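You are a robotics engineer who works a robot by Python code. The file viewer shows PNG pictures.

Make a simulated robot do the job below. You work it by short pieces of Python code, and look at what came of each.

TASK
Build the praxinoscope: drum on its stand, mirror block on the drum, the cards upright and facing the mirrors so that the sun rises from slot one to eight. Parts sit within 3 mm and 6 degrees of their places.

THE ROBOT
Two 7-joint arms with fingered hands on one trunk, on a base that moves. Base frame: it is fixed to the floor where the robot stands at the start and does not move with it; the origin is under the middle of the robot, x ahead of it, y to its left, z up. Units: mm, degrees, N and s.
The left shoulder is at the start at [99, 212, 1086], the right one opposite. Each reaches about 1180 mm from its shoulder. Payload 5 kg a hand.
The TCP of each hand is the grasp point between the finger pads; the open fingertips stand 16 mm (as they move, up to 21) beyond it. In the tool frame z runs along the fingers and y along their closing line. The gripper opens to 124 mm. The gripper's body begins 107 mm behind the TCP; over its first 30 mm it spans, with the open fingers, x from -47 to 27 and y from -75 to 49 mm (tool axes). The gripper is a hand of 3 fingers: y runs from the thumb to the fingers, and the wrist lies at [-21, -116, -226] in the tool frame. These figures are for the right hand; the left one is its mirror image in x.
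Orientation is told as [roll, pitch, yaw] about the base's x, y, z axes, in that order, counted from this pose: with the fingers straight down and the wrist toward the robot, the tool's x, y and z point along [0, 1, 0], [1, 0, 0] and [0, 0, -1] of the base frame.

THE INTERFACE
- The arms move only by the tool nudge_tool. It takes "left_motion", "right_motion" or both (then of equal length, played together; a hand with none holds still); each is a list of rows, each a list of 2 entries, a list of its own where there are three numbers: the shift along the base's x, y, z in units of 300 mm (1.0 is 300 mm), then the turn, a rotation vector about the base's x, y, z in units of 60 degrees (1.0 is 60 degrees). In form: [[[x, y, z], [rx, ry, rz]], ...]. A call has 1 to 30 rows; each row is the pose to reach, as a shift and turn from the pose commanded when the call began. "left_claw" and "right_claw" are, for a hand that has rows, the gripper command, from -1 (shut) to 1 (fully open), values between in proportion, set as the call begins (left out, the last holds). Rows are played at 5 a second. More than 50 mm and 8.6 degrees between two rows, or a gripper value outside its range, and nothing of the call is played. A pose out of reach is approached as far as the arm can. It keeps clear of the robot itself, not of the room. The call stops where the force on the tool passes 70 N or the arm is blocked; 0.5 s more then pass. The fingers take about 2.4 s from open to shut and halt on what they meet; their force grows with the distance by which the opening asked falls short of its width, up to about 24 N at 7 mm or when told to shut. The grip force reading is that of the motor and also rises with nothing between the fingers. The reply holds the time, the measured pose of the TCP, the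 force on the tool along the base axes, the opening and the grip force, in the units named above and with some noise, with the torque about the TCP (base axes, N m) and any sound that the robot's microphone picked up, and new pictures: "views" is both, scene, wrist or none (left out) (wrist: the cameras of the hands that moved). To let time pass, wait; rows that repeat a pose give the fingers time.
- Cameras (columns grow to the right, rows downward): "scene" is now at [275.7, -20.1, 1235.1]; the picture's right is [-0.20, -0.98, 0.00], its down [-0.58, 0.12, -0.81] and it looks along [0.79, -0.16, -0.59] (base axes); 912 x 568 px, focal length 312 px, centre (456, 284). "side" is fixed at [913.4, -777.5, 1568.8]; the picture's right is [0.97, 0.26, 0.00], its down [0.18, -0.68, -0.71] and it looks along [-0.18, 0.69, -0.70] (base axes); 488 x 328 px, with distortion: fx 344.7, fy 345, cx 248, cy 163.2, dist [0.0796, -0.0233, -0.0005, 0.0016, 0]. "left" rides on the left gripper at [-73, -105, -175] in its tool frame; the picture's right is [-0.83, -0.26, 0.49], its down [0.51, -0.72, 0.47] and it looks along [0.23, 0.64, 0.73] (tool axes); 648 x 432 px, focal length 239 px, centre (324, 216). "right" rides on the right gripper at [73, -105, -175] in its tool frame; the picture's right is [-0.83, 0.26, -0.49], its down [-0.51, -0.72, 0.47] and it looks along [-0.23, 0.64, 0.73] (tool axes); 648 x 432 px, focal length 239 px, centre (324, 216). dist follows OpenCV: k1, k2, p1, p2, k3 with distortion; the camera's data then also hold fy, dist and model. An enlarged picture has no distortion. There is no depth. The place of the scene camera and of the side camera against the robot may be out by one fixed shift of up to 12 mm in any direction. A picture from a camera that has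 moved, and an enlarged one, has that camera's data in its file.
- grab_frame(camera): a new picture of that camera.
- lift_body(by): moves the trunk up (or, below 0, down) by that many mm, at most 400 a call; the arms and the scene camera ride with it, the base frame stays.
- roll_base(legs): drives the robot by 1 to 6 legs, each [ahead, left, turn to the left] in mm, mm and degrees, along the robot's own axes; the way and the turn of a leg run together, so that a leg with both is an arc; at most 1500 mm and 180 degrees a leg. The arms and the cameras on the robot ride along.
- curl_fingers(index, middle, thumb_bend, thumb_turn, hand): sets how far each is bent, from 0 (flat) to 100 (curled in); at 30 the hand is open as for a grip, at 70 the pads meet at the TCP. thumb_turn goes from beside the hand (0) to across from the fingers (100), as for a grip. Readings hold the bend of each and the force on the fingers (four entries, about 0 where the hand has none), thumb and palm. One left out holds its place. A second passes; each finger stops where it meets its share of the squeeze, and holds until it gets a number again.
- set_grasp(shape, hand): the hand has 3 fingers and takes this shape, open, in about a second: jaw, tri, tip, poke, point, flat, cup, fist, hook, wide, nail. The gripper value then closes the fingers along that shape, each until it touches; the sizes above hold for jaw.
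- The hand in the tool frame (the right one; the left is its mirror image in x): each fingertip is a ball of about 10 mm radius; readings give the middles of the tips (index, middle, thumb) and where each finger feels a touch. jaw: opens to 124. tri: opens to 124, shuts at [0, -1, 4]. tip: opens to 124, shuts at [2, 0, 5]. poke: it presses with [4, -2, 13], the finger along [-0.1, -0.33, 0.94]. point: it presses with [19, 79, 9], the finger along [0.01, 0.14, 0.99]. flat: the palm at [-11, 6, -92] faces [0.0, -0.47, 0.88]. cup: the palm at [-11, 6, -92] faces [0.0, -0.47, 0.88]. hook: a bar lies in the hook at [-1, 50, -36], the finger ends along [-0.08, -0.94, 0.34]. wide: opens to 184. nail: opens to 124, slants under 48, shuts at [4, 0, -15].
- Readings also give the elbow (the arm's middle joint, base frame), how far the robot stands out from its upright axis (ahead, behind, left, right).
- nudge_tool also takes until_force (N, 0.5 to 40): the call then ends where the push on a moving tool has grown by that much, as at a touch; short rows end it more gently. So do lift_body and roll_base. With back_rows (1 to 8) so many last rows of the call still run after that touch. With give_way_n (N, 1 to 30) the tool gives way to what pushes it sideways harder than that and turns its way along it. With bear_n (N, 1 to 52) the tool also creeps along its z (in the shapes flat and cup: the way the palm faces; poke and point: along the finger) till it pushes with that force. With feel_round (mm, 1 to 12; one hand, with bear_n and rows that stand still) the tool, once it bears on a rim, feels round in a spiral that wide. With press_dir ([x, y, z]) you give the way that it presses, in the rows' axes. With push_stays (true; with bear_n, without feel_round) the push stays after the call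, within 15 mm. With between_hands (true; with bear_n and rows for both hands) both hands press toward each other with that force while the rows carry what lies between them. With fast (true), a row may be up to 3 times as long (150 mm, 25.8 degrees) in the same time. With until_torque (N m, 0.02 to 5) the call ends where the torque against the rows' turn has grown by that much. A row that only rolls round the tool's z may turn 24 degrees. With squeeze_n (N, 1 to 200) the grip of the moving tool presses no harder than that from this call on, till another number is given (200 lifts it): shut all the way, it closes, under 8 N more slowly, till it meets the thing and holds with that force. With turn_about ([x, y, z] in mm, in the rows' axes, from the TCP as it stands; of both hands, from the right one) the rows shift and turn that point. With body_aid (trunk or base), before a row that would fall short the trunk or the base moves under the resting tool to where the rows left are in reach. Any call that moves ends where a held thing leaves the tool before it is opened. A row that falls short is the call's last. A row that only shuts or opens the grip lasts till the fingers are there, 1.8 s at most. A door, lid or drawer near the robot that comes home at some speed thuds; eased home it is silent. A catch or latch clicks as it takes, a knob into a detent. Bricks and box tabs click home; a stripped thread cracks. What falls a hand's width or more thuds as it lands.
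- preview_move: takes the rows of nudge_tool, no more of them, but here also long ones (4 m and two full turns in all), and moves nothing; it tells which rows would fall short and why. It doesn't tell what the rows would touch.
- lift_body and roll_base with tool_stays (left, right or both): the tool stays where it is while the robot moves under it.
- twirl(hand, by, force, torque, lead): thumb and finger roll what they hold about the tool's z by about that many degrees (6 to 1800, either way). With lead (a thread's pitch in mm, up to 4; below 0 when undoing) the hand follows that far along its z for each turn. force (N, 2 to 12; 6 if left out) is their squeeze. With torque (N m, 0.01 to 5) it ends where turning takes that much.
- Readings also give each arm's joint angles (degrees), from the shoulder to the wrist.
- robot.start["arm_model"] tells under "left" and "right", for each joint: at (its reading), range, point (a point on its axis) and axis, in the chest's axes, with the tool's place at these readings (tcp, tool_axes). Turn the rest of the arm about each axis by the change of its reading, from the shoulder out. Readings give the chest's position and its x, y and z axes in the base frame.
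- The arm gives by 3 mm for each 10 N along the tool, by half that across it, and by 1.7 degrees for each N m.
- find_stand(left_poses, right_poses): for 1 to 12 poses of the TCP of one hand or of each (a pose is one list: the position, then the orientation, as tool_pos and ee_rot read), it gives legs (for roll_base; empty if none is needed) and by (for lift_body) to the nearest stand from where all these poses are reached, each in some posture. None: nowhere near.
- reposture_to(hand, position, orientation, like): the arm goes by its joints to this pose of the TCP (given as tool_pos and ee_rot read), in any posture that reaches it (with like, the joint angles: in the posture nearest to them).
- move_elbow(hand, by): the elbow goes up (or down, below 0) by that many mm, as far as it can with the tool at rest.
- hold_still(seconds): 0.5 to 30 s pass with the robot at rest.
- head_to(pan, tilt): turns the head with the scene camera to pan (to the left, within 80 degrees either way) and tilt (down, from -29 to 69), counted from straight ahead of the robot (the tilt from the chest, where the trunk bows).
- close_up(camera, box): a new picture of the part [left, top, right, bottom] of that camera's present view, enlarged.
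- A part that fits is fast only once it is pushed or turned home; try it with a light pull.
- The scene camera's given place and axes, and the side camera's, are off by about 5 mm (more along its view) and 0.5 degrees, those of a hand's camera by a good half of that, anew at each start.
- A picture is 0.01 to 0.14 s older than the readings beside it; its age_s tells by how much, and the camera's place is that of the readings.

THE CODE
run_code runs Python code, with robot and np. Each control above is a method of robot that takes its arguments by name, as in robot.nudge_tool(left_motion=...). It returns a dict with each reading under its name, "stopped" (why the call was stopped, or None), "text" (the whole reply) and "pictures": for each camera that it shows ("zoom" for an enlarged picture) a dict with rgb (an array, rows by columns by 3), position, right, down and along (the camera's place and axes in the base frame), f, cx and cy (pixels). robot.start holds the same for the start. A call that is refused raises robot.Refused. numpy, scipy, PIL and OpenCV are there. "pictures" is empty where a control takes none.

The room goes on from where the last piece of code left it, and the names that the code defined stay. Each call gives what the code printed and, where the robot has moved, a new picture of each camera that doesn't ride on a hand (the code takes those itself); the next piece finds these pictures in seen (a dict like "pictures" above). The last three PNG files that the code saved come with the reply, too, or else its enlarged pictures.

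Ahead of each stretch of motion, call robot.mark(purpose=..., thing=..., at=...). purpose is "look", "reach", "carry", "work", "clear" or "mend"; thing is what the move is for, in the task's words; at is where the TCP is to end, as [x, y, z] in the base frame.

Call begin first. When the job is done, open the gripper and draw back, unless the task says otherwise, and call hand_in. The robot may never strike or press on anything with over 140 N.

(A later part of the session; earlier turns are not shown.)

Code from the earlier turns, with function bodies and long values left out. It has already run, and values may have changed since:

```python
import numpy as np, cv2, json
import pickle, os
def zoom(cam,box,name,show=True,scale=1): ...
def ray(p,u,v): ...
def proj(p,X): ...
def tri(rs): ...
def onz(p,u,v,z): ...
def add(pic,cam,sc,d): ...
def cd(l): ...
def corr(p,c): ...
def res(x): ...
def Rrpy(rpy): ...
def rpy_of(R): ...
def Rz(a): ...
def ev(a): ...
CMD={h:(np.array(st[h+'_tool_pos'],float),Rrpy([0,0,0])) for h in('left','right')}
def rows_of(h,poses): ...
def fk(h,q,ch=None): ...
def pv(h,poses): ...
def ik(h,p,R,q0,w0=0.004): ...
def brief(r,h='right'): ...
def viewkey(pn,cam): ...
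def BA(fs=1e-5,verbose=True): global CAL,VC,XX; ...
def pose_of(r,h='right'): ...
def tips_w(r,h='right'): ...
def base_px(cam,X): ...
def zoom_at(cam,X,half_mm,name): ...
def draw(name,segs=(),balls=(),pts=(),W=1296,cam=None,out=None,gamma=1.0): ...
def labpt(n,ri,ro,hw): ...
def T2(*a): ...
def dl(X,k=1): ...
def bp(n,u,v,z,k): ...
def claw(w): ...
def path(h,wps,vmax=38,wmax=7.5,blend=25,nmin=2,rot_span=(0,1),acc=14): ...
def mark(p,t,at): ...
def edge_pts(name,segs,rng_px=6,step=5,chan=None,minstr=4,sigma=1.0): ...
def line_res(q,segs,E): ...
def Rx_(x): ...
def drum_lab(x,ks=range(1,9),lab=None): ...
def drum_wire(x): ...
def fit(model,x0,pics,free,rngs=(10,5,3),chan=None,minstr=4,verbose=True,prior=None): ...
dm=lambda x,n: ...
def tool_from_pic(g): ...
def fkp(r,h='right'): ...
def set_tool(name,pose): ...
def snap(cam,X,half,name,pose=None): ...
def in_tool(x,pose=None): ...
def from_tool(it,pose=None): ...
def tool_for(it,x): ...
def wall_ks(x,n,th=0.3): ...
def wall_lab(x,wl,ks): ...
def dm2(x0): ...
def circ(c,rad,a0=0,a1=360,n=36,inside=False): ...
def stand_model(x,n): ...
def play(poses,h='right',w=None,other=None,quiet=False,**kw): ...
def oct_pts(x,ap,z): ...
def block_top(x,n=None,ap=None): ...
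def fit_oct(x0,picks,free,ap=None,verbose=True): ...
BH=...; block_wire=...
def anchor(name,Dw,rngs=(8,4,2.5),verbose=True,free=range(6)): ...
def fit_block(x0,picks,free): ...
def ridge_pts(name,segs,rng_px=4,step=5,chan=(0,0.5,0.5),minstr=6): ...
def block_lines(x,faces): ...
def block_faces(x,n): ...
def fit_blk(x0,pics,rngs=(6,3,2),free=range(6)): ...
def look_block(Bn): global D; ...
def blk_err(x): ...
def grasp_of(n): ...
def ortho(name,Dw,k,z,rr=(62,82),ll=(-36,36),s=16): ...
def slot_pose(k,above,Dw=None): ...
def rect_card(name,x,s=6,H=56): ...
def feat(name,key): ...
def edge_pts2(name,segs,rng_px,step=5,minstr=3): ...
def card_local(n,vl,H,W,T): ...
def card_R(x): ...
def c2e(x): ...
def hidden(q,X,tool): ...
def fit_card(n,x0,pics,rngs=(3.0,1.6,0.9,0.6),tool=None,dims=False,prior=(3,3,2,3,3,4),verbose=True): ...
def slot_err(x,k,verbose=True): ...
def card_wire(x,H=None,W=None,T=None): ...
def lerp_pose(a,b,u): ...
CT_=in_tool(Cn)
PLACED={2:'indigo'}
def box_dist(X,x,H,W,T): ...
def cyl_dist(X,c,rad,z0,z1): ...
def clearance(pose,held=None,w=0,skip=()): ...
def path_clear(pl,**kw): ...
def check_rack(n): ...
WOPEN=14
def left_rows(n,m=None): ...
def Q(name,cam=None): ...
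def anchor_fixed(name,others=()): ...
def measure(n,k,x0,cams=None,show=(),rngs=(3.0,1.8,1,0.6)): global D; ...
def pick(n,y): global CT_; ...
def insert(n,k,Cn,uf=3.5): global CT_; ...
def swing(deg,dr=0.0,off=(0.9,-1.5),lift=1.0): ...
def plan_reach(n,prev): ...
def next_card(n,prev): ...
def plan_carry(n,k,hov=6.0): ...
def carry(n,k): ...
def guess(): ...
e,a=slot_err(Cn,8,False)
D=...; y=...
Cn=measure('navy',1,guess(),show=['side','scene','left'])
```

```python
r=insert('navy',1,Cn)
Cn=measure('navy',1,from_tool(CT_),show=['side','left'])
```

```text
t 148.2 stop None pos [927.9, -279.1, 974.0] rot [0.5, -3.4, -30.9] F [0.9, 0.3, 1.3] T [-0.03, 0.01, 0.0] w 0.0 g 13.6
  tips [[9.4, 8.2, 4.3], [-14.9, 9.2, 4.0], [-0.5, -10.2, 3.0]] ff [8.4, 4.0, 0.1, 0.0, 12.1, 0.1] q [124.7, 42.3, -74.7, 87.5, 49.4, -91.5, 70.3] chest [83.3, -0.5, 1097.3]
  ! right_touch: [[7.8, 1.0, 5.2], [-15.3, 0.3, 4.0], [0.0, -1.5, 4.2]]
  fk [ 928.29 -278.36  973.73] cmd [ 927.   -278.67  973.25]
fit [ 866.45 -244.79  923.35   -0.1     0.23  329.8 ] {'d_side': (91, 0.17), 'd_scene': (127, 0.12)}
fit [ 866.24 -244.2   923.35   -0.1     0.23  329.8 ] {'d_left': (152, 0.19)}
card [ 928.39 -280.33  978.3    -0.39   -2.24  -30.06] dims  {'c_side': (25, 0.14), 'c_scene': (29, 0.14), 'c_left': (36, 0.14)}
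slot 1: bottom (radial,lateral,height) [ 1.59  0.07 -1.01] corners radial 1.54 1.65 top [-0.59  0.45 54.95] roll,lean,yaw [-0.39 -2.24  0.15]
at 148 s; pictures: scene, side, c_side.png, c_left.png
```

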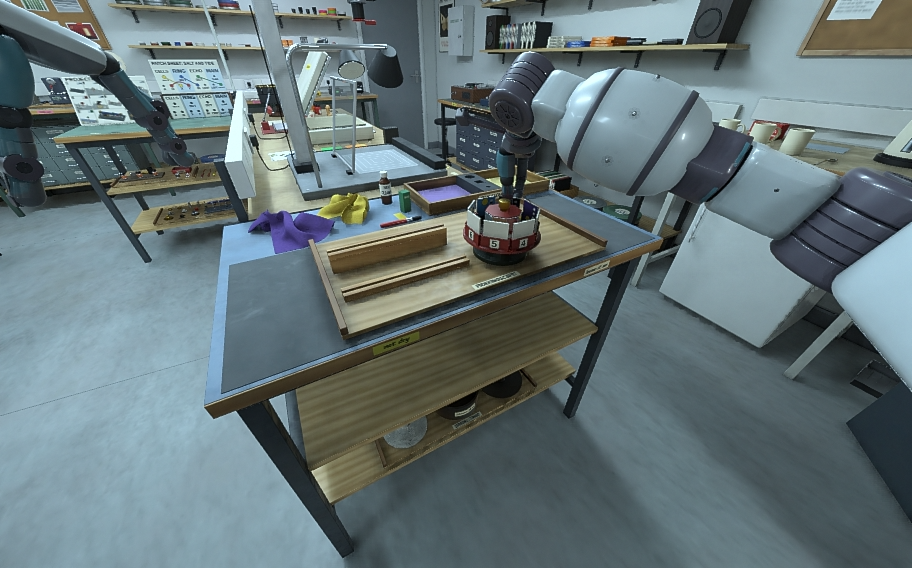

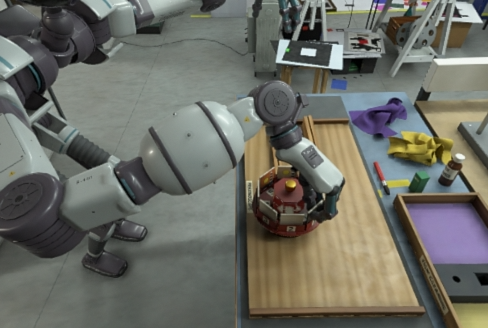

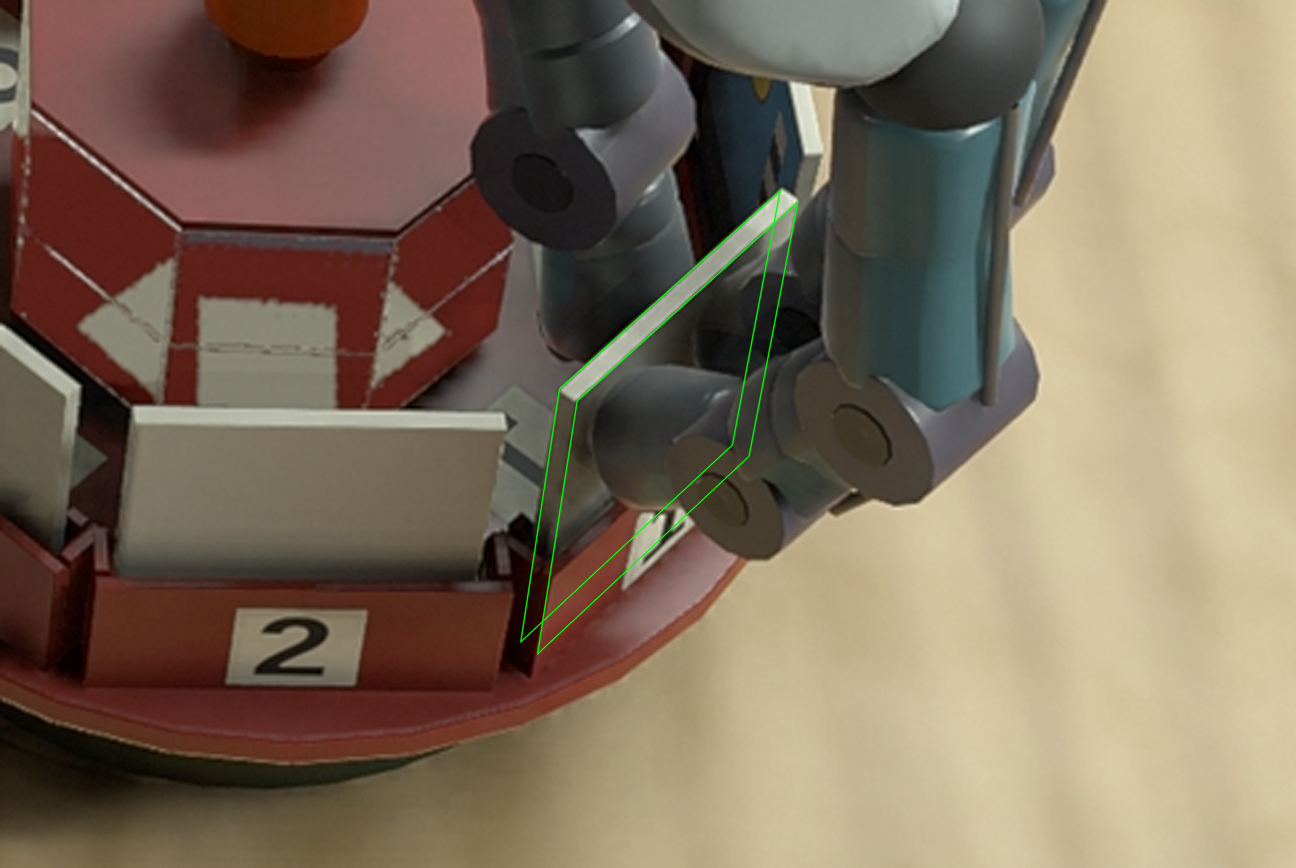

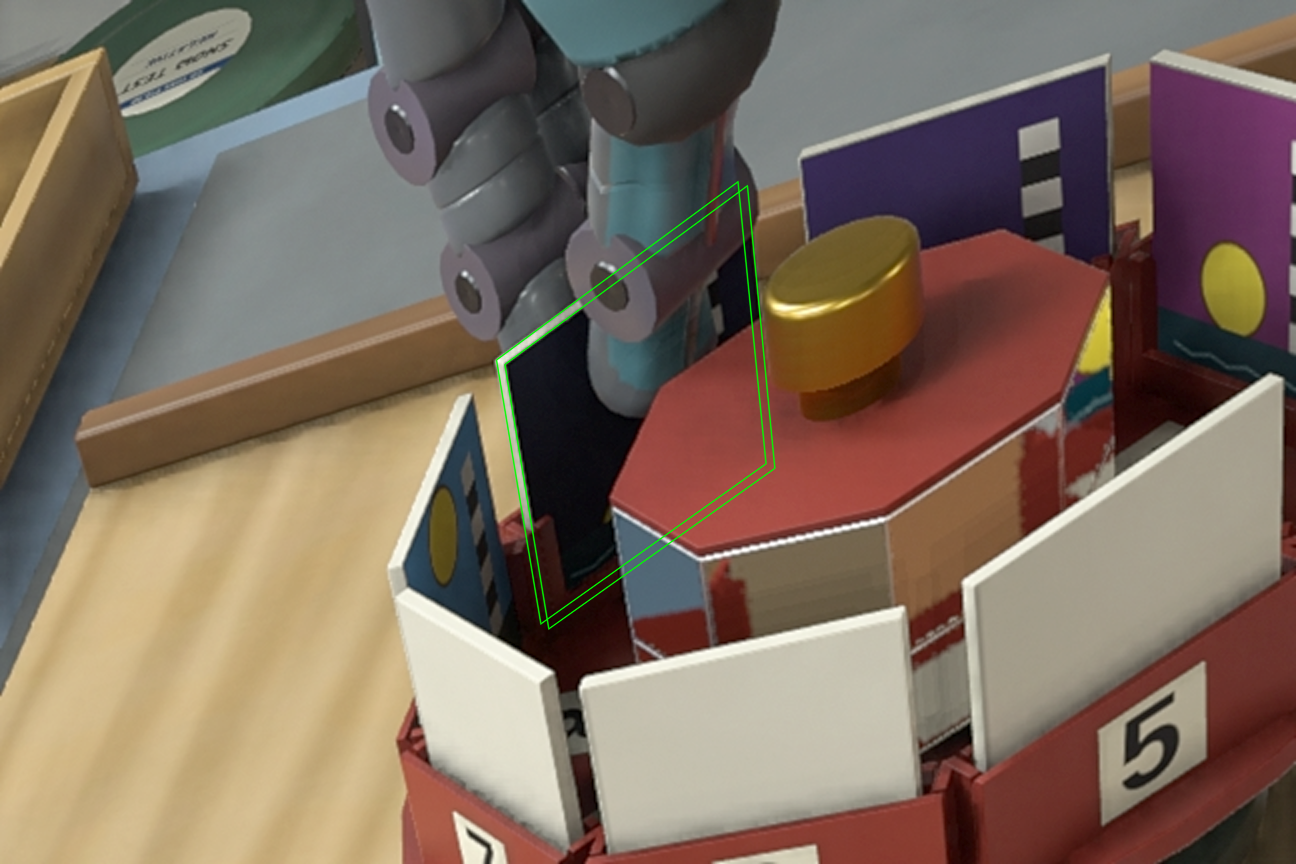

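```python
import inspect
print(WOPEN, CMD['right'])
PLACED[1]='navy'
p0,R0=CMD['right']
p0=np.array(p0)
wps=[p0+[0,0,75], np.array([830,-380,1120.])]
pl=path('right',wps+[R0])
print(len(pl)); 
for p,R in pl: print(np.round(p,1))
pv('right',pl)
```

```text
14 (array([ 927.  , -278.67,  973.25]), array([[ 0.51,  0.86,  0.06],
       [ 0.86, -0.51, -0.03],
       [ 0.  ,  0.06, -1.  ]]))
9
[ 927.  -278.7  981.9]
[ 927.  -278.7 1003.1]
[ 925.7 -280.  1036.4]
[ 910.5 -295.9 1060.5]
[ 889.7 -317.6 1075.8]
[ 869.  -339.3 1091.2]
[ 848.3 -360.8 1106.4]
[ 835.4 -374.4 1116. ]
[ 830. -380. 1120.]
every row is in reach
right fingertips at the last pose, as now bent (base frame): [[843.0, -377.0, 1116.0], [831.0, -398.0, 1117.0], [823.0, -375.0, 1116.0]]
at 148 s; pictures: scene, side
```

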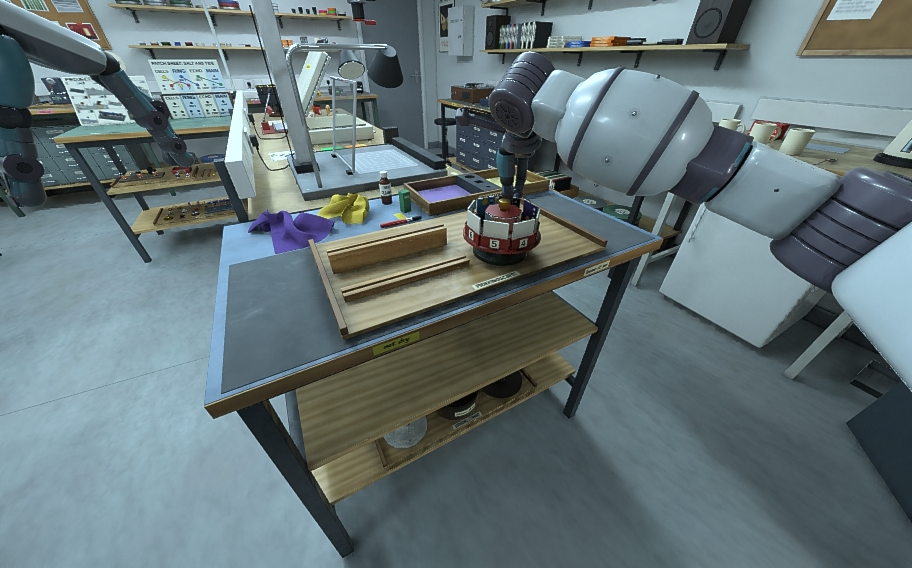

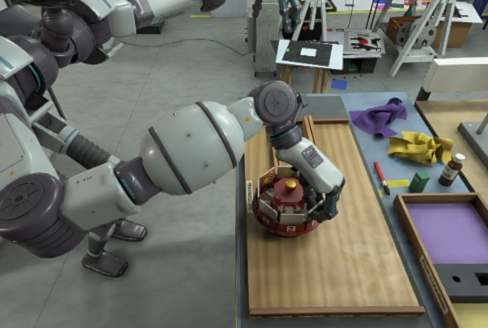

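```python
mark('clear','card in slot 1',[830,-380,1120])
r=play([CMD['right']],w=WOPEN)
up=path('right',[p0+[0,0,58],R0])
r=play(up)
back=path('right',[np.array([830,-380,1120.]),R0])
r=play(back,w=124)
```

```text
t 149.6 stop None pos [927.8, -279.2, 973.5] rot [0.5, -3.4, -30.9] F [0.4, 0.4, -0.6] T [-0.02, 0.0, -0.03] w 13.7 g 0.1
  tips [[9.2, 16.4, 5.4], [-14.9, 16.9, 5.0], [0.1, -18.1, 4.7]] ff [0.0, 0.0, 0.0, 0.0, 0.1, 0.0] q [124.7, 42.4, -74.7, 87.5, 49.4, -91.5, 70.3] chest [83.4, -0.5, 1097.2]
  fk [ 928.31 -279.81  973.56] cmd [ 927.   -278.67  973.25]
t 150.5 stop None pos [927.8, -279.4, 1031.3] rot [0.1, -3.6, -30.9] F [0.4, -1.1, 0.1] T [0.02, -0.02, -0.01] w 14.0 g 0.1
  tips [[9.2, 16.4, 5.4], [-15.6, 17.3, 4.3], [0.1, -18.1, 4.7]] ff [0.0, 0.0, 0.0, 0.0, 0.0, 0.0] q [129.4, 41.1, -74.1, 85.2, 51.8, -94.5, 67.5] chest [82.9, -0.8, 1092.3]
  fk [ 927.67 -279.64 1028.91] cmd [ 927.   -278.67 1031.25]
t 152.3 stop None pos [830.7, -379.2, 1119.7] rot [0.0, -3.6, -30.9] F [0.0, -0.3, -0.8] T [-0.01, 0.02, 0.02] w 120.4 g 0.1
  tips [[7.7, 68.8, 4.9], [-14.8, 68.3, 5.0], [0.5, -70.7, 2.2]] ff [0.0, 0.1, 0.0, 0.0, 0.0, 0.1] q [134.6, 54.3, -69.6, 95.6, 58.5, -100.6, 61.8] chest [82.9, -1.0, 1092.5]
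  fk [ 830.5  -380.94 1119.13] cmd [ 830. -380. 1120.]
at 152 s; pictures: scene, side
```

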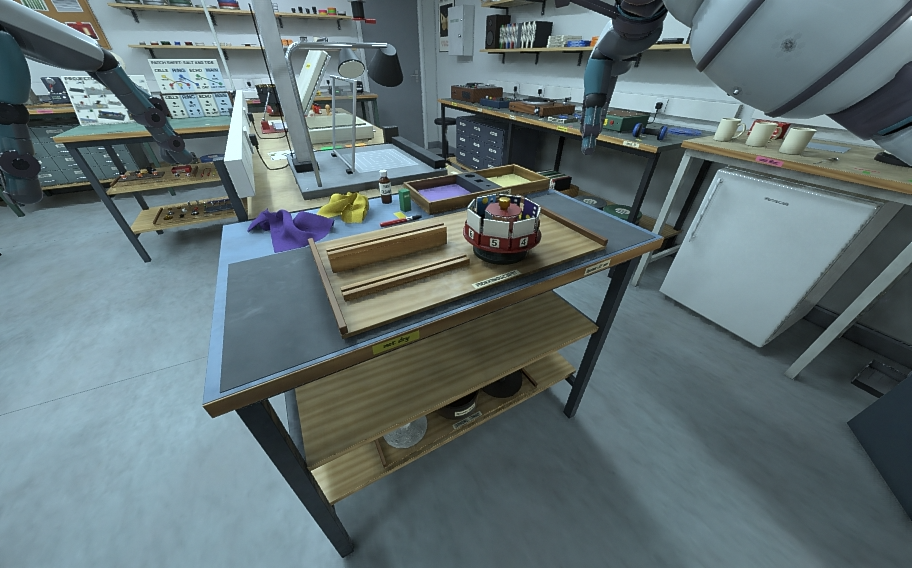

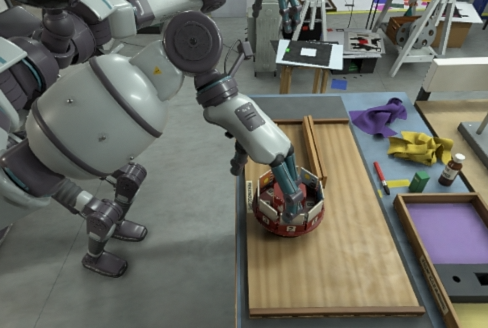

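```python
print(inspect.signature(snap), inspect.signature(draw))
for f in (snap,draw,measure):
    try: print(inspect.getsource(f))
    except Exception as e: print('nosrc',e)
X=np.array([866.5,-244.8,955.])
for c in ('scene','left','right','side'):
    try:
        snap(c,X,95,'f_'+c)
    except Exception as e: print(c,e)
for c in ('scene','left','right'):
    try: draw('f_'+c,[],gamma=0.8)
    except Exception as e: print(c,e)
```

```text
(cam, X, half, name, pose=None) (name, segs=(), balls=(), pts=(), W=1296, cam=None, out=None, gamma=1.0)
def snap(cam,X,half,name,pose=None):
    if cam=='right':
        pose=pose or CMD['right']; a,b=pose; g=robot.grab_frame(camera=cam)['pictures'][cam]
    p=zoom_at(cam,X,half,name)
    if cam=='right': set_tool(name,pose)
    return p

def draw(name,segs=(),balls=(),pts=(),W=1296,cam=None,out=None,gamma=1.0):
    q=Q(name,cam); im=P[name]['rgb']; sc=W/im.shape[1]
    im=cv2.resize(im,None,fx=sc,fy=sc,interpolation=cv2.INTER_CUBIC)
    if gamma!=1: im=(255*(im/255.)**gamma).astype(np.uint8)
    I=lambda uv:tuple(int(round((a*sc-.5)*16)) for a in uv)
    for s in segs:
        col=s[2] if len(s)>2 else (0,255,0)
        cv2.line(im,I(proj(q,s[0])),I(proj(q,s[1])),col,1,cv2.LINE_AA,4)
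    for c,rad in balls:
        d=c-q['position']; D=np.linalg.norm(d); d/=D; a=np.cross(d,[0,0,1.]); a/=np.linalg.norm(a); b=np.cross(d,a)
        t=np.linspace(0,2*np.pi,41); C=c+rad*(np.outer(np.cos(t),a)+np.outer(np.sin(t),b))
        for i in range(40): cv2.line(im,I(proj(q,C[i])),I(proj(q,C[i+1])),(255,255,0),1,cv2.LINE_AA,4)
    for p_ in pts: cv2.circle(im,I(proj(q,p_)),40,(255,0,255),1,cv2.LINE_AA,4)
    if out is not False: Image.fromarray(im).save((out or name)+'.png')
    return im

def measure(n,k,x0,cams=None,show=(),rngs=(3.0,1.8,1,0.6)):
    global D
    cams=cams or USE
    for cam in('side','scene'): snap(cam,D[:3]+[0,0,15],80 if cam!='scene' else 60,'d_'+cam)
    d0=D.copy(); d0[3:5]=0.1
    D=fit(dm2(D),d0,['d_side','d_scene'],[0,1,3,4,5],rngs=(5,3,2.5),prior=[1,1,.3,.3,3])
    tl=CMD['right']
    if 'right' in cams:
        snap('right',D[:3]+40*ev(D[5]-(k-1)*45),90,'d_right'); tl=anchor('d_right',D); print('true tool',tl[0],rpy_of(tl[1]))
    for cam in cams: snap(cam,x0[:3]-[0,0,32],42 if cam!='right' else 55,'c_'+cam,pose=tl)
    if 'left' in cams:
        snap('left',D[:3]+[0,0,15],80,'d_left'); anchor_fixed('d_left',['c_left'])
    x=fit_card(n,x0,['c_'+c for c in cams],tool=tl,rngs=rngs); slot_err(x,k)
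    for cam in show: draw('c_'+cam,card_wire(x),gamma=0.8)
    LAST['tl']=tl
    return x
at 152 s; pictures: f_scene.png, f_left.png, f_right.png
```

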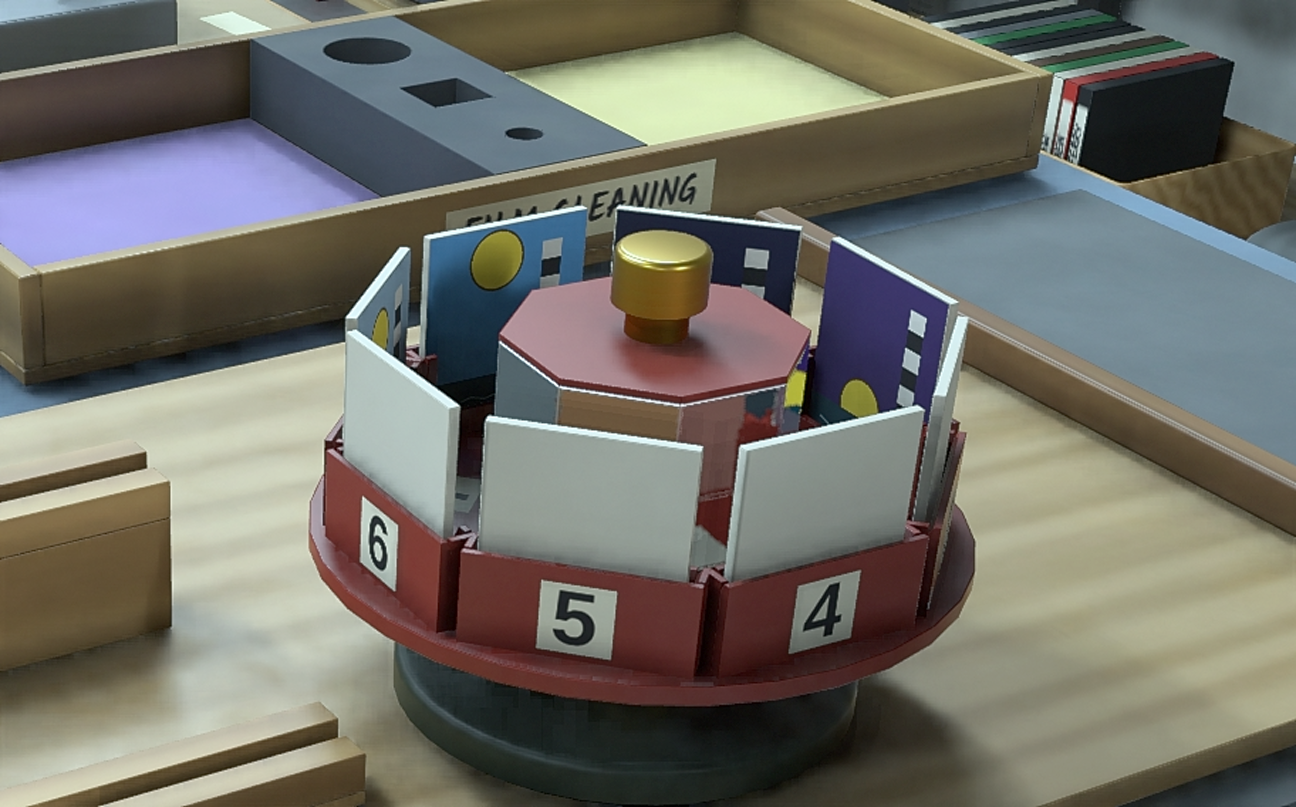

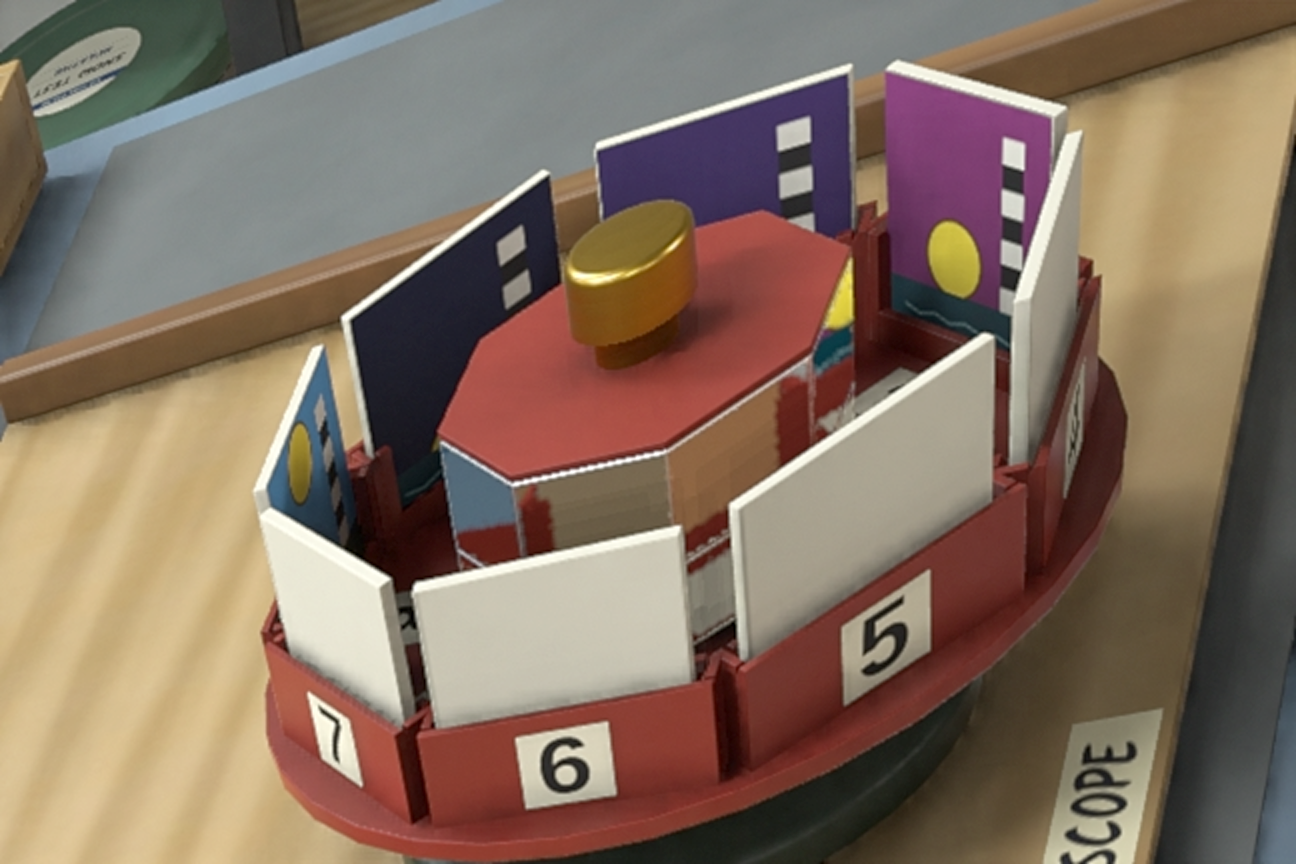

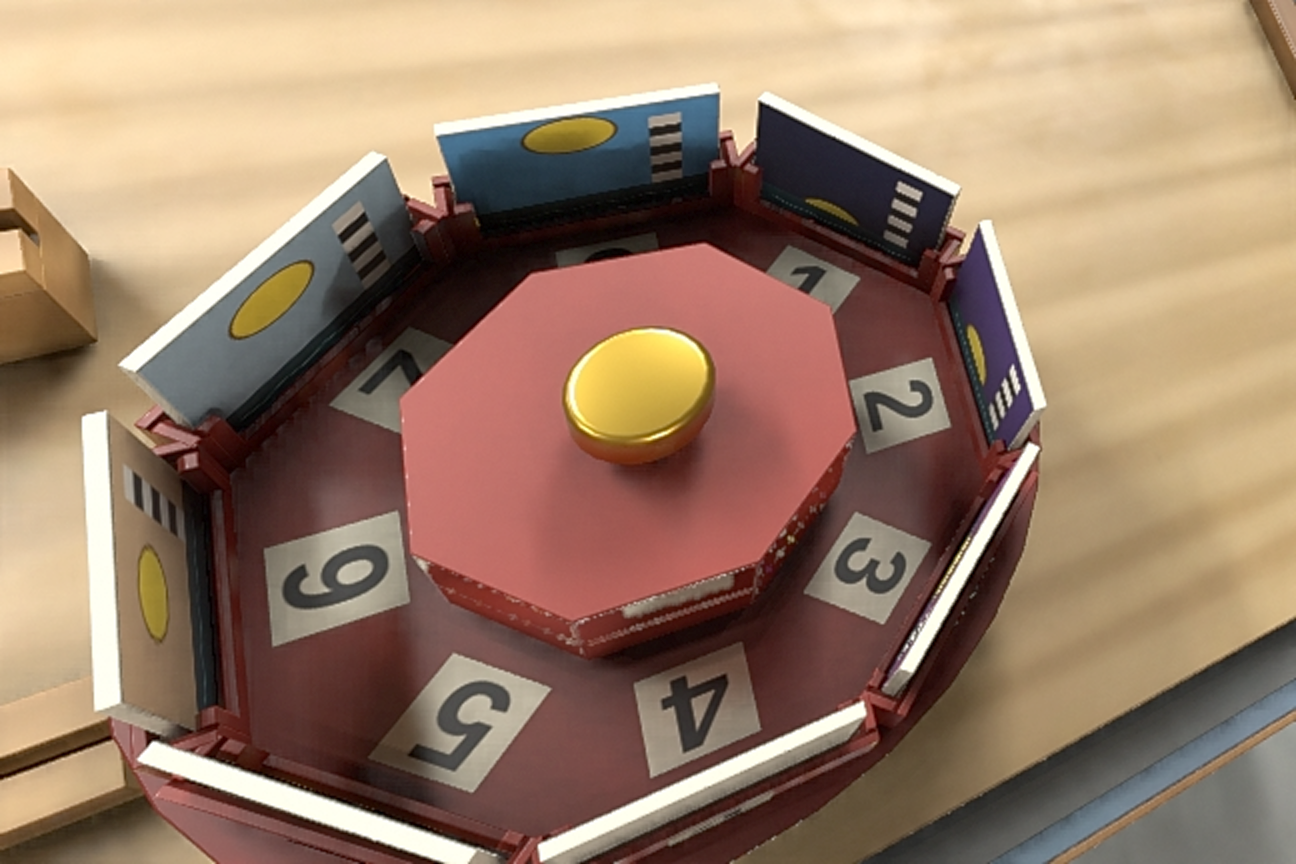

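```python
for cam in('side','scene'): snap(cam,D[:3]+[0,0,15],80 if cam!='scene' else 60,'d_'+cam)
D=fit(dm2(D),D.copy(),['d_side','d_scene'],[0,1,3,4,5],rngs=(5,3,2.5),prior=[1,1,.3,.3,3])
print(D, PLACED)
snap('right',D[:3]+[0,0,25],95,'d_right'); tl=anchor('d_right',D)
snap('left',D[:3]+[0,0,15],80,'d_left')
snap('left',D[:3]+[0,0,30],90,'c_left'); anchor_fixed('d_left',['c_left'])
snap('scene',D[:3]+[0,0,30],70,'c_scene'); snap('right',D[:3]+[0,0,30],95,'c_right',pose=tl); snap('side',D[:3]+[0,0,30],80,'c_side')
RES={}
for k in range(1,9):
    x=fit_card(PLACED[k],slot_pose(k,-0.5),['c_scene','c_left','c_right'],tool=tl,rngs=(3,1.8,1,0.6)); RES[k]=x
    print(PLACED[k],end=' '); slot_err(x,k)
segs=sum([list(card_wire(RES[k])) for k in RES],[])
for c in ('scene','right'): draw('c_'+c,segs,gamma=0.8)
```

```text
fit [ 866.51 -244.81  923.35   -0.25   -0.13  329.66] {'d_side': (116, 0.19), 'd_scene': (122, 0.11)}
[ 866.51 -244.81  923.35   -0.25   -0.13  329.66] {2: 'indigo', 3: 'purple', 4: 'red', 5: 'orange', 6: 'beige', 7: 'lblue', 8: 'blue', 1: 'navy'}
fit [ 864.31 -244.12  923.56   -0.23    0.16  329.67] {'d_right': (254, 0.08)}
fit [ 866.32 -244.28  923.35   -0.25   -0.13  329.66] {'d_left': (156, 0.18)}
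card [ 928.85 -280.42  978.7    -0.23   -1.31  -30.28] dims  {'c_scene': (51, 0.15), 'c_left': (84, 0.32), 'c_right': (86, 0.3)}
navy slot 1: bottom (radial,lateral,height) [ 1.07  0.53 -0.63] corners radial 1.05 1.1 top [-0.21  0.75 55.35] roll,lean,yaw [-0.23 -1.31  0.06]
card [ 884.13 -314.14  978.82   -0.17   -0.24  -76.08] dims  {'c_scene': (93, 0.16), 'c_left': (79, 0.36), 'c_right': (96, 0.28)}
indigo slot 2: bottom (radial,lateral,height) [-0.24 -0.67 -0.53] corners radial 0.09 -0.56 top [-0.47 -0.5  55.47] roll,lean,yaw [-0.17 -0.24 -0.75]
card [ 829.99 -306.14  978.81   -0.47   -0.35 -120.68] dims  {'c_scene': (37, 0.36), 'c_left': (101, 0.26), 'c_right': (30, 0.19)}
purple slot 3: bottom (radial,lateral,height) [-0.28 -1.   -0.54] corners radial -0.13 -0.43 top [-0.62 -0.54 55.46] roll,lean,yaw [-0.47 -0.35 -0.35]
card [ 796.44 -262.24  978.98    0.45    0.77 -165.69] dims  {'c_scene': (39, 0.13), 'c_left': (42, 0.33), 'c_right': (37, 0.23)}
red slot 4: bottom (radial,lateral,height) [-0.55 -0.43 -0.36] corners radial -0.39 -0.71 top [ 0.2  -0.87 55.63] roll,lean,yaw [ 0.45  0.77 -0.36]
card [ 804.64 -207.26  978.82    0.42   -0.49  148.8 ] dims  {'c_scene': (34, 0.13), 'c_left': (48, 0.39), 'c_right': (29, 0.26)}
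orange slot 5: bottom (radial,lateral,height) [ 0.85 -0.75 -0.53] corners radial 1.22 0.48 top [ 0.36 -1.16 55.47] roll,lean,yaw [ 0.42 -0.49 -0.86]
card [ 848.81 -174.21  978.56    0.05   -0.02  104.74] dims  {'c_scene': (39, 0.25), 'c_left': (40, 0.56), 'c_right': (117, 0.34)}
beige slot 6: bottom (radial,lateral,height) [ 0.8  -0.7  -0.79] corners radial 0.76 0.83 top [ 0.77 -0.75 55.21] roll,lean,yaw [ 0.05 -0.02  0.08]
card [ 902.36 -182.28  978.59   -0.01    0.19   59.91] dims  {'c_scene': (54, 0.26), 'c_left': (38, 0.12), 'c_right': (86, 0.33)}
lblue slot 7: bottom (radial,lateral,height) [-0.11  0.62 -0.76] corners radial -0.22 -0.01 top [ 0.07  0.64 55.24] roll,lean,yaw [-0.01  0.19  0.25]
card [ 936.35 -226.17  978.61   -0.22    0.02   15.58] dims  {'c_scene': (90, 0.15), 'c_left': (107, 0.25), 'c_right': (113, 0.28)}
blue slot 8: bottom (radial,lateral,height) [ 0.27  0.13 -0.74] corners radial -0.12 0.67 top [ 0.29  0.35 55.26] roll,lean,yaw [-0.22  0.02  0.92]
at 152 s; pictures: c_scene.png, c_right.png
```

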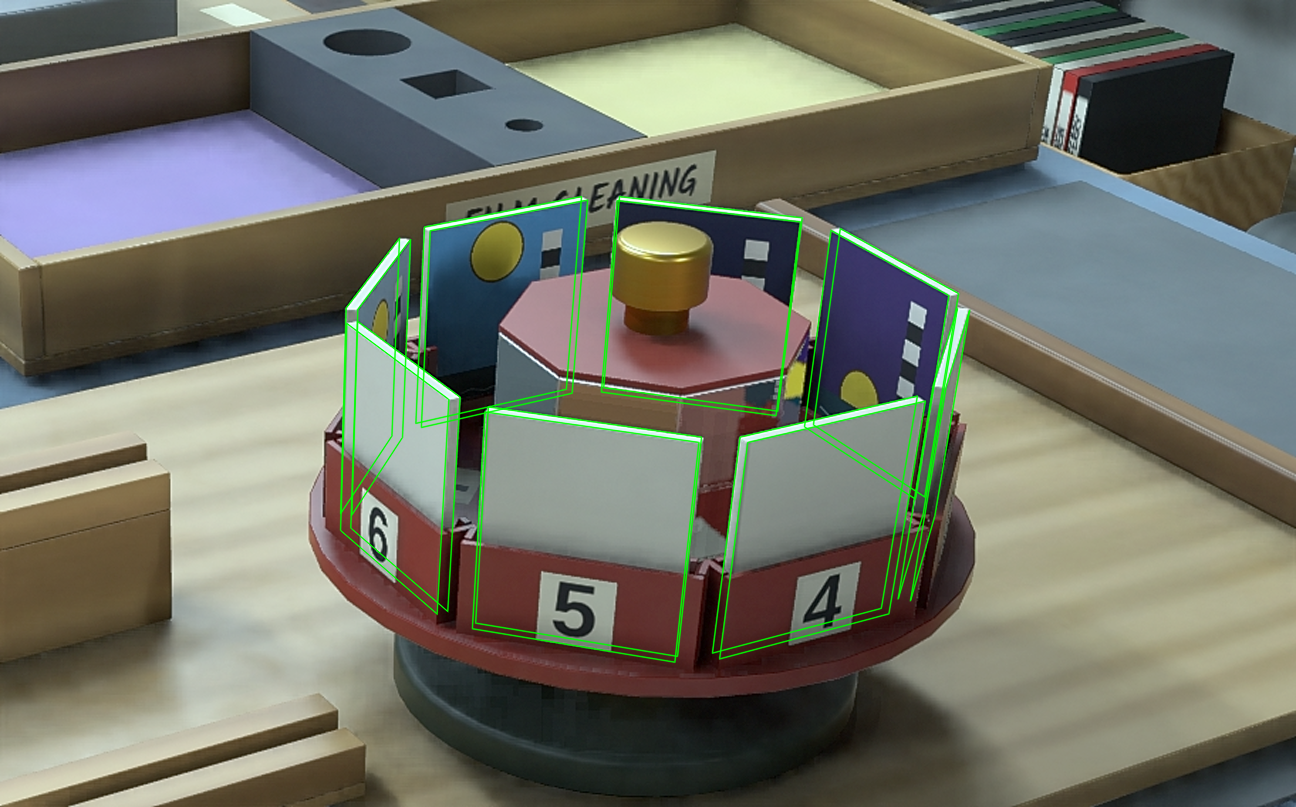

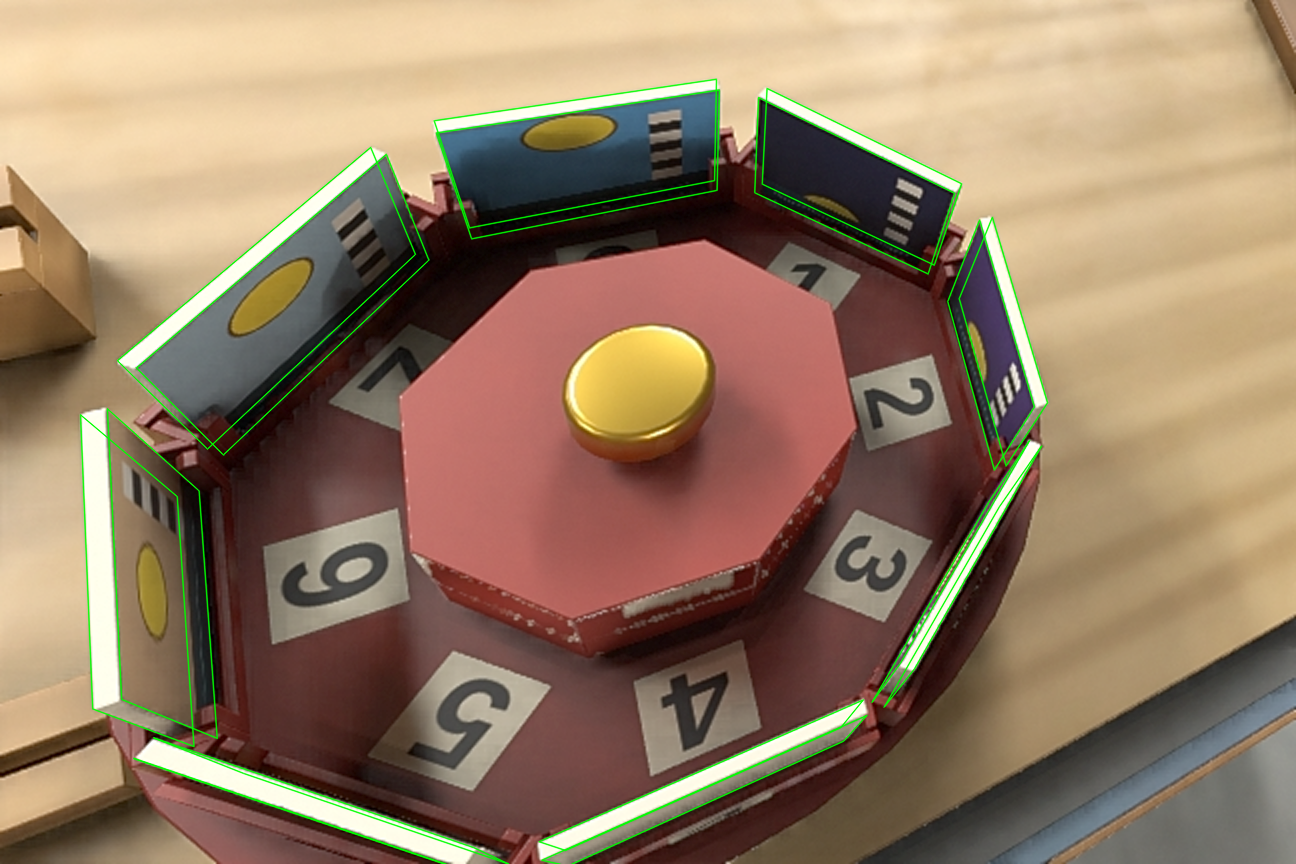

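```python
x0=np.array([866.6,-244.7,972.4,0,0,D[5]-1.0])
xb=fit_blk(x0,['c_scene','c_left','c_right'],rngs=(8,4,2))
print(blk_err(xb), BH)
for c in ('scene','right','left'): draw('c_'+c,block_wire(xb),gamma=0.8)
```

```text
blk [ 866.42 -244.17  972.4    -0.04    0.01  327.34] {'c_scene': (49, 0.07), 'c_left': (68, 0.13), 'c_right': (40, 0.23)}
(array([ -0.12,   0.51, -17.97]), np.float64(-2.320993947401007)) 45.4245523138668
at 152 s; pictures: c_scene.png, c_right.png, c_left.png
```

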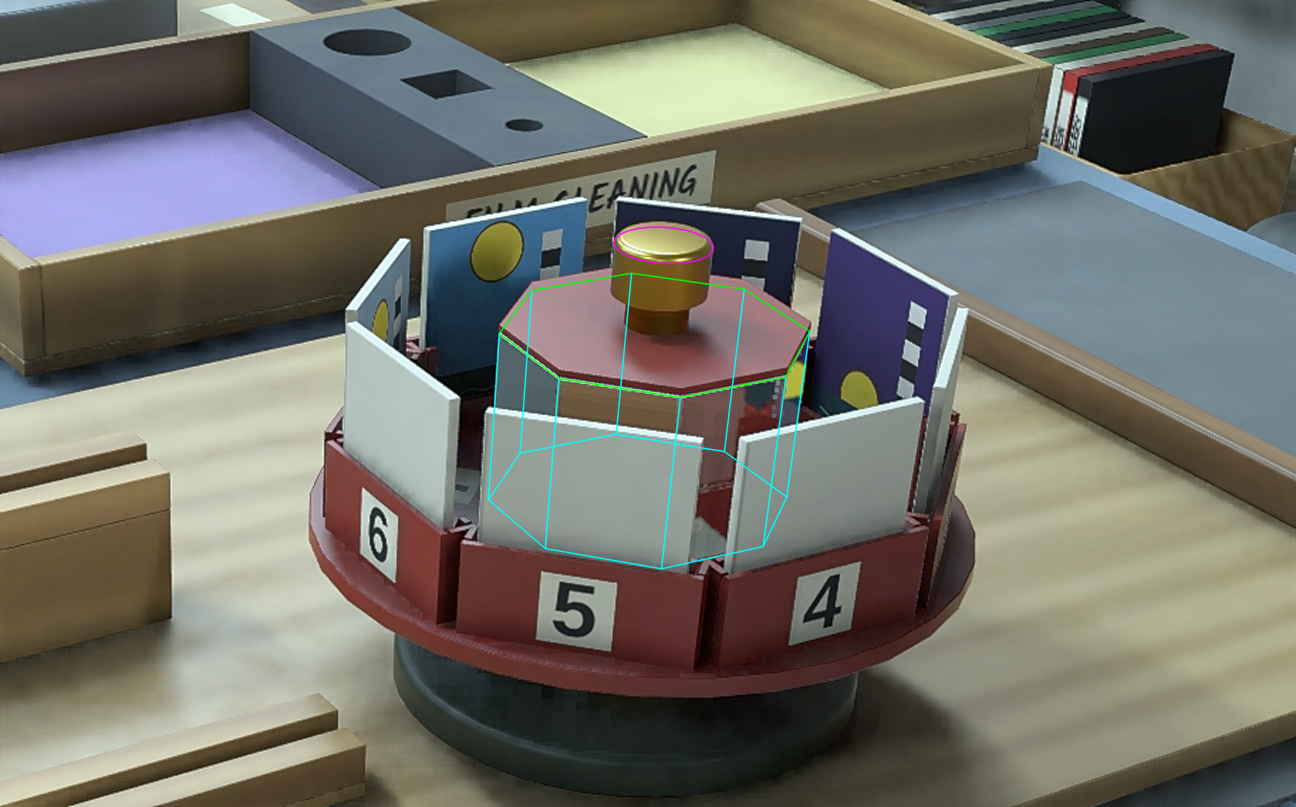

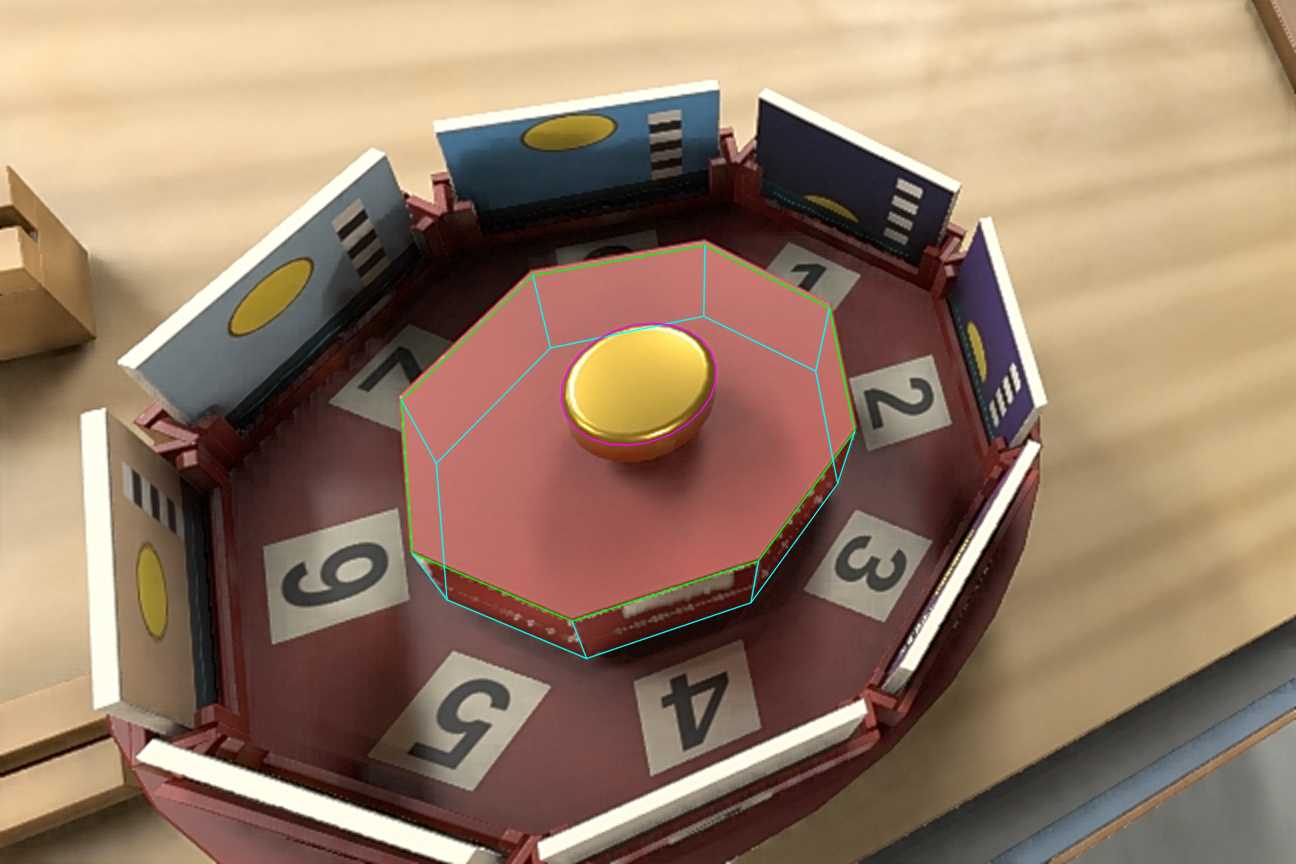

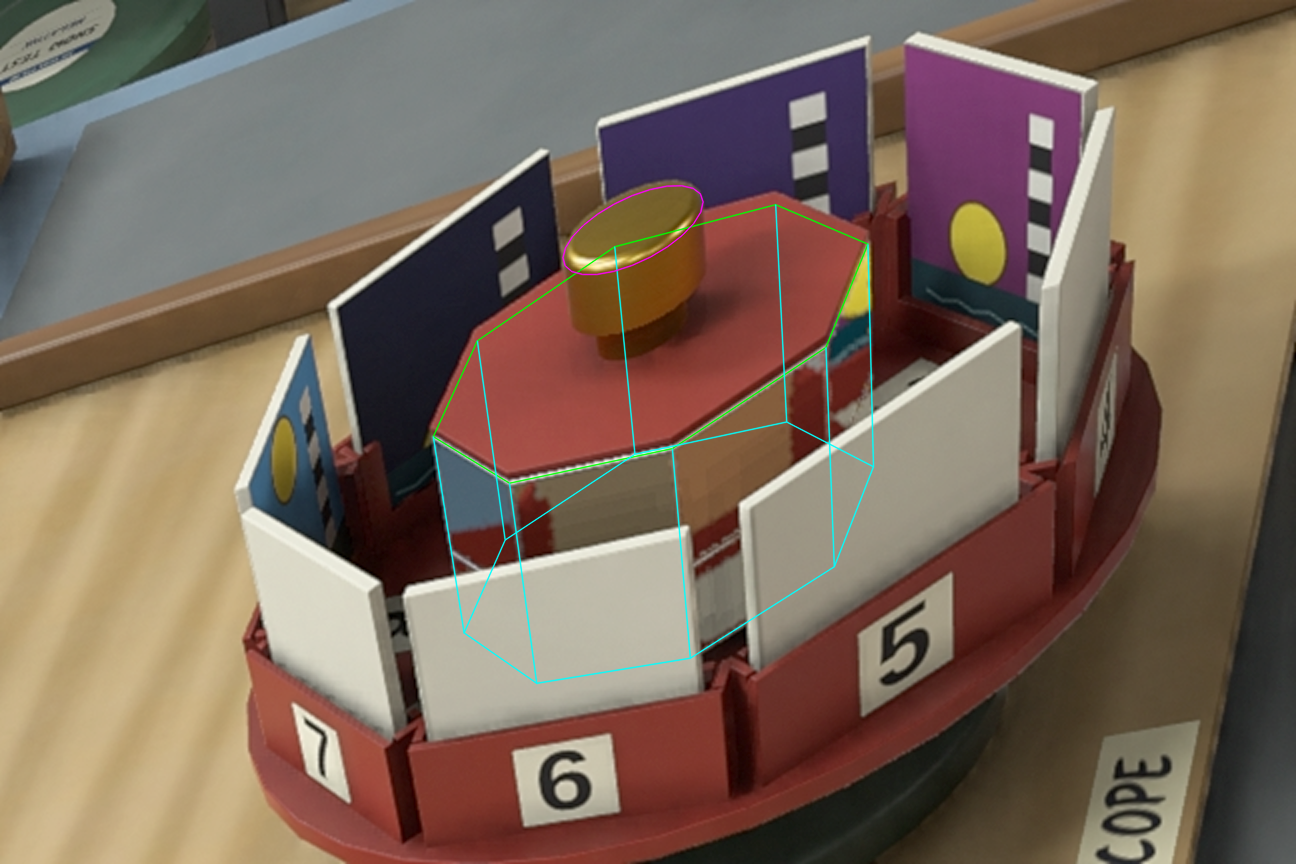

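```python
for n in ('r1_drum','l_drum','bb_scene'): draw(n,[],gamma=0.7,out='v_'+n)
```

```text
at 152 s; pictures: v_r1_drum.png, v_l_drum.png, v_bb_scene.png
```

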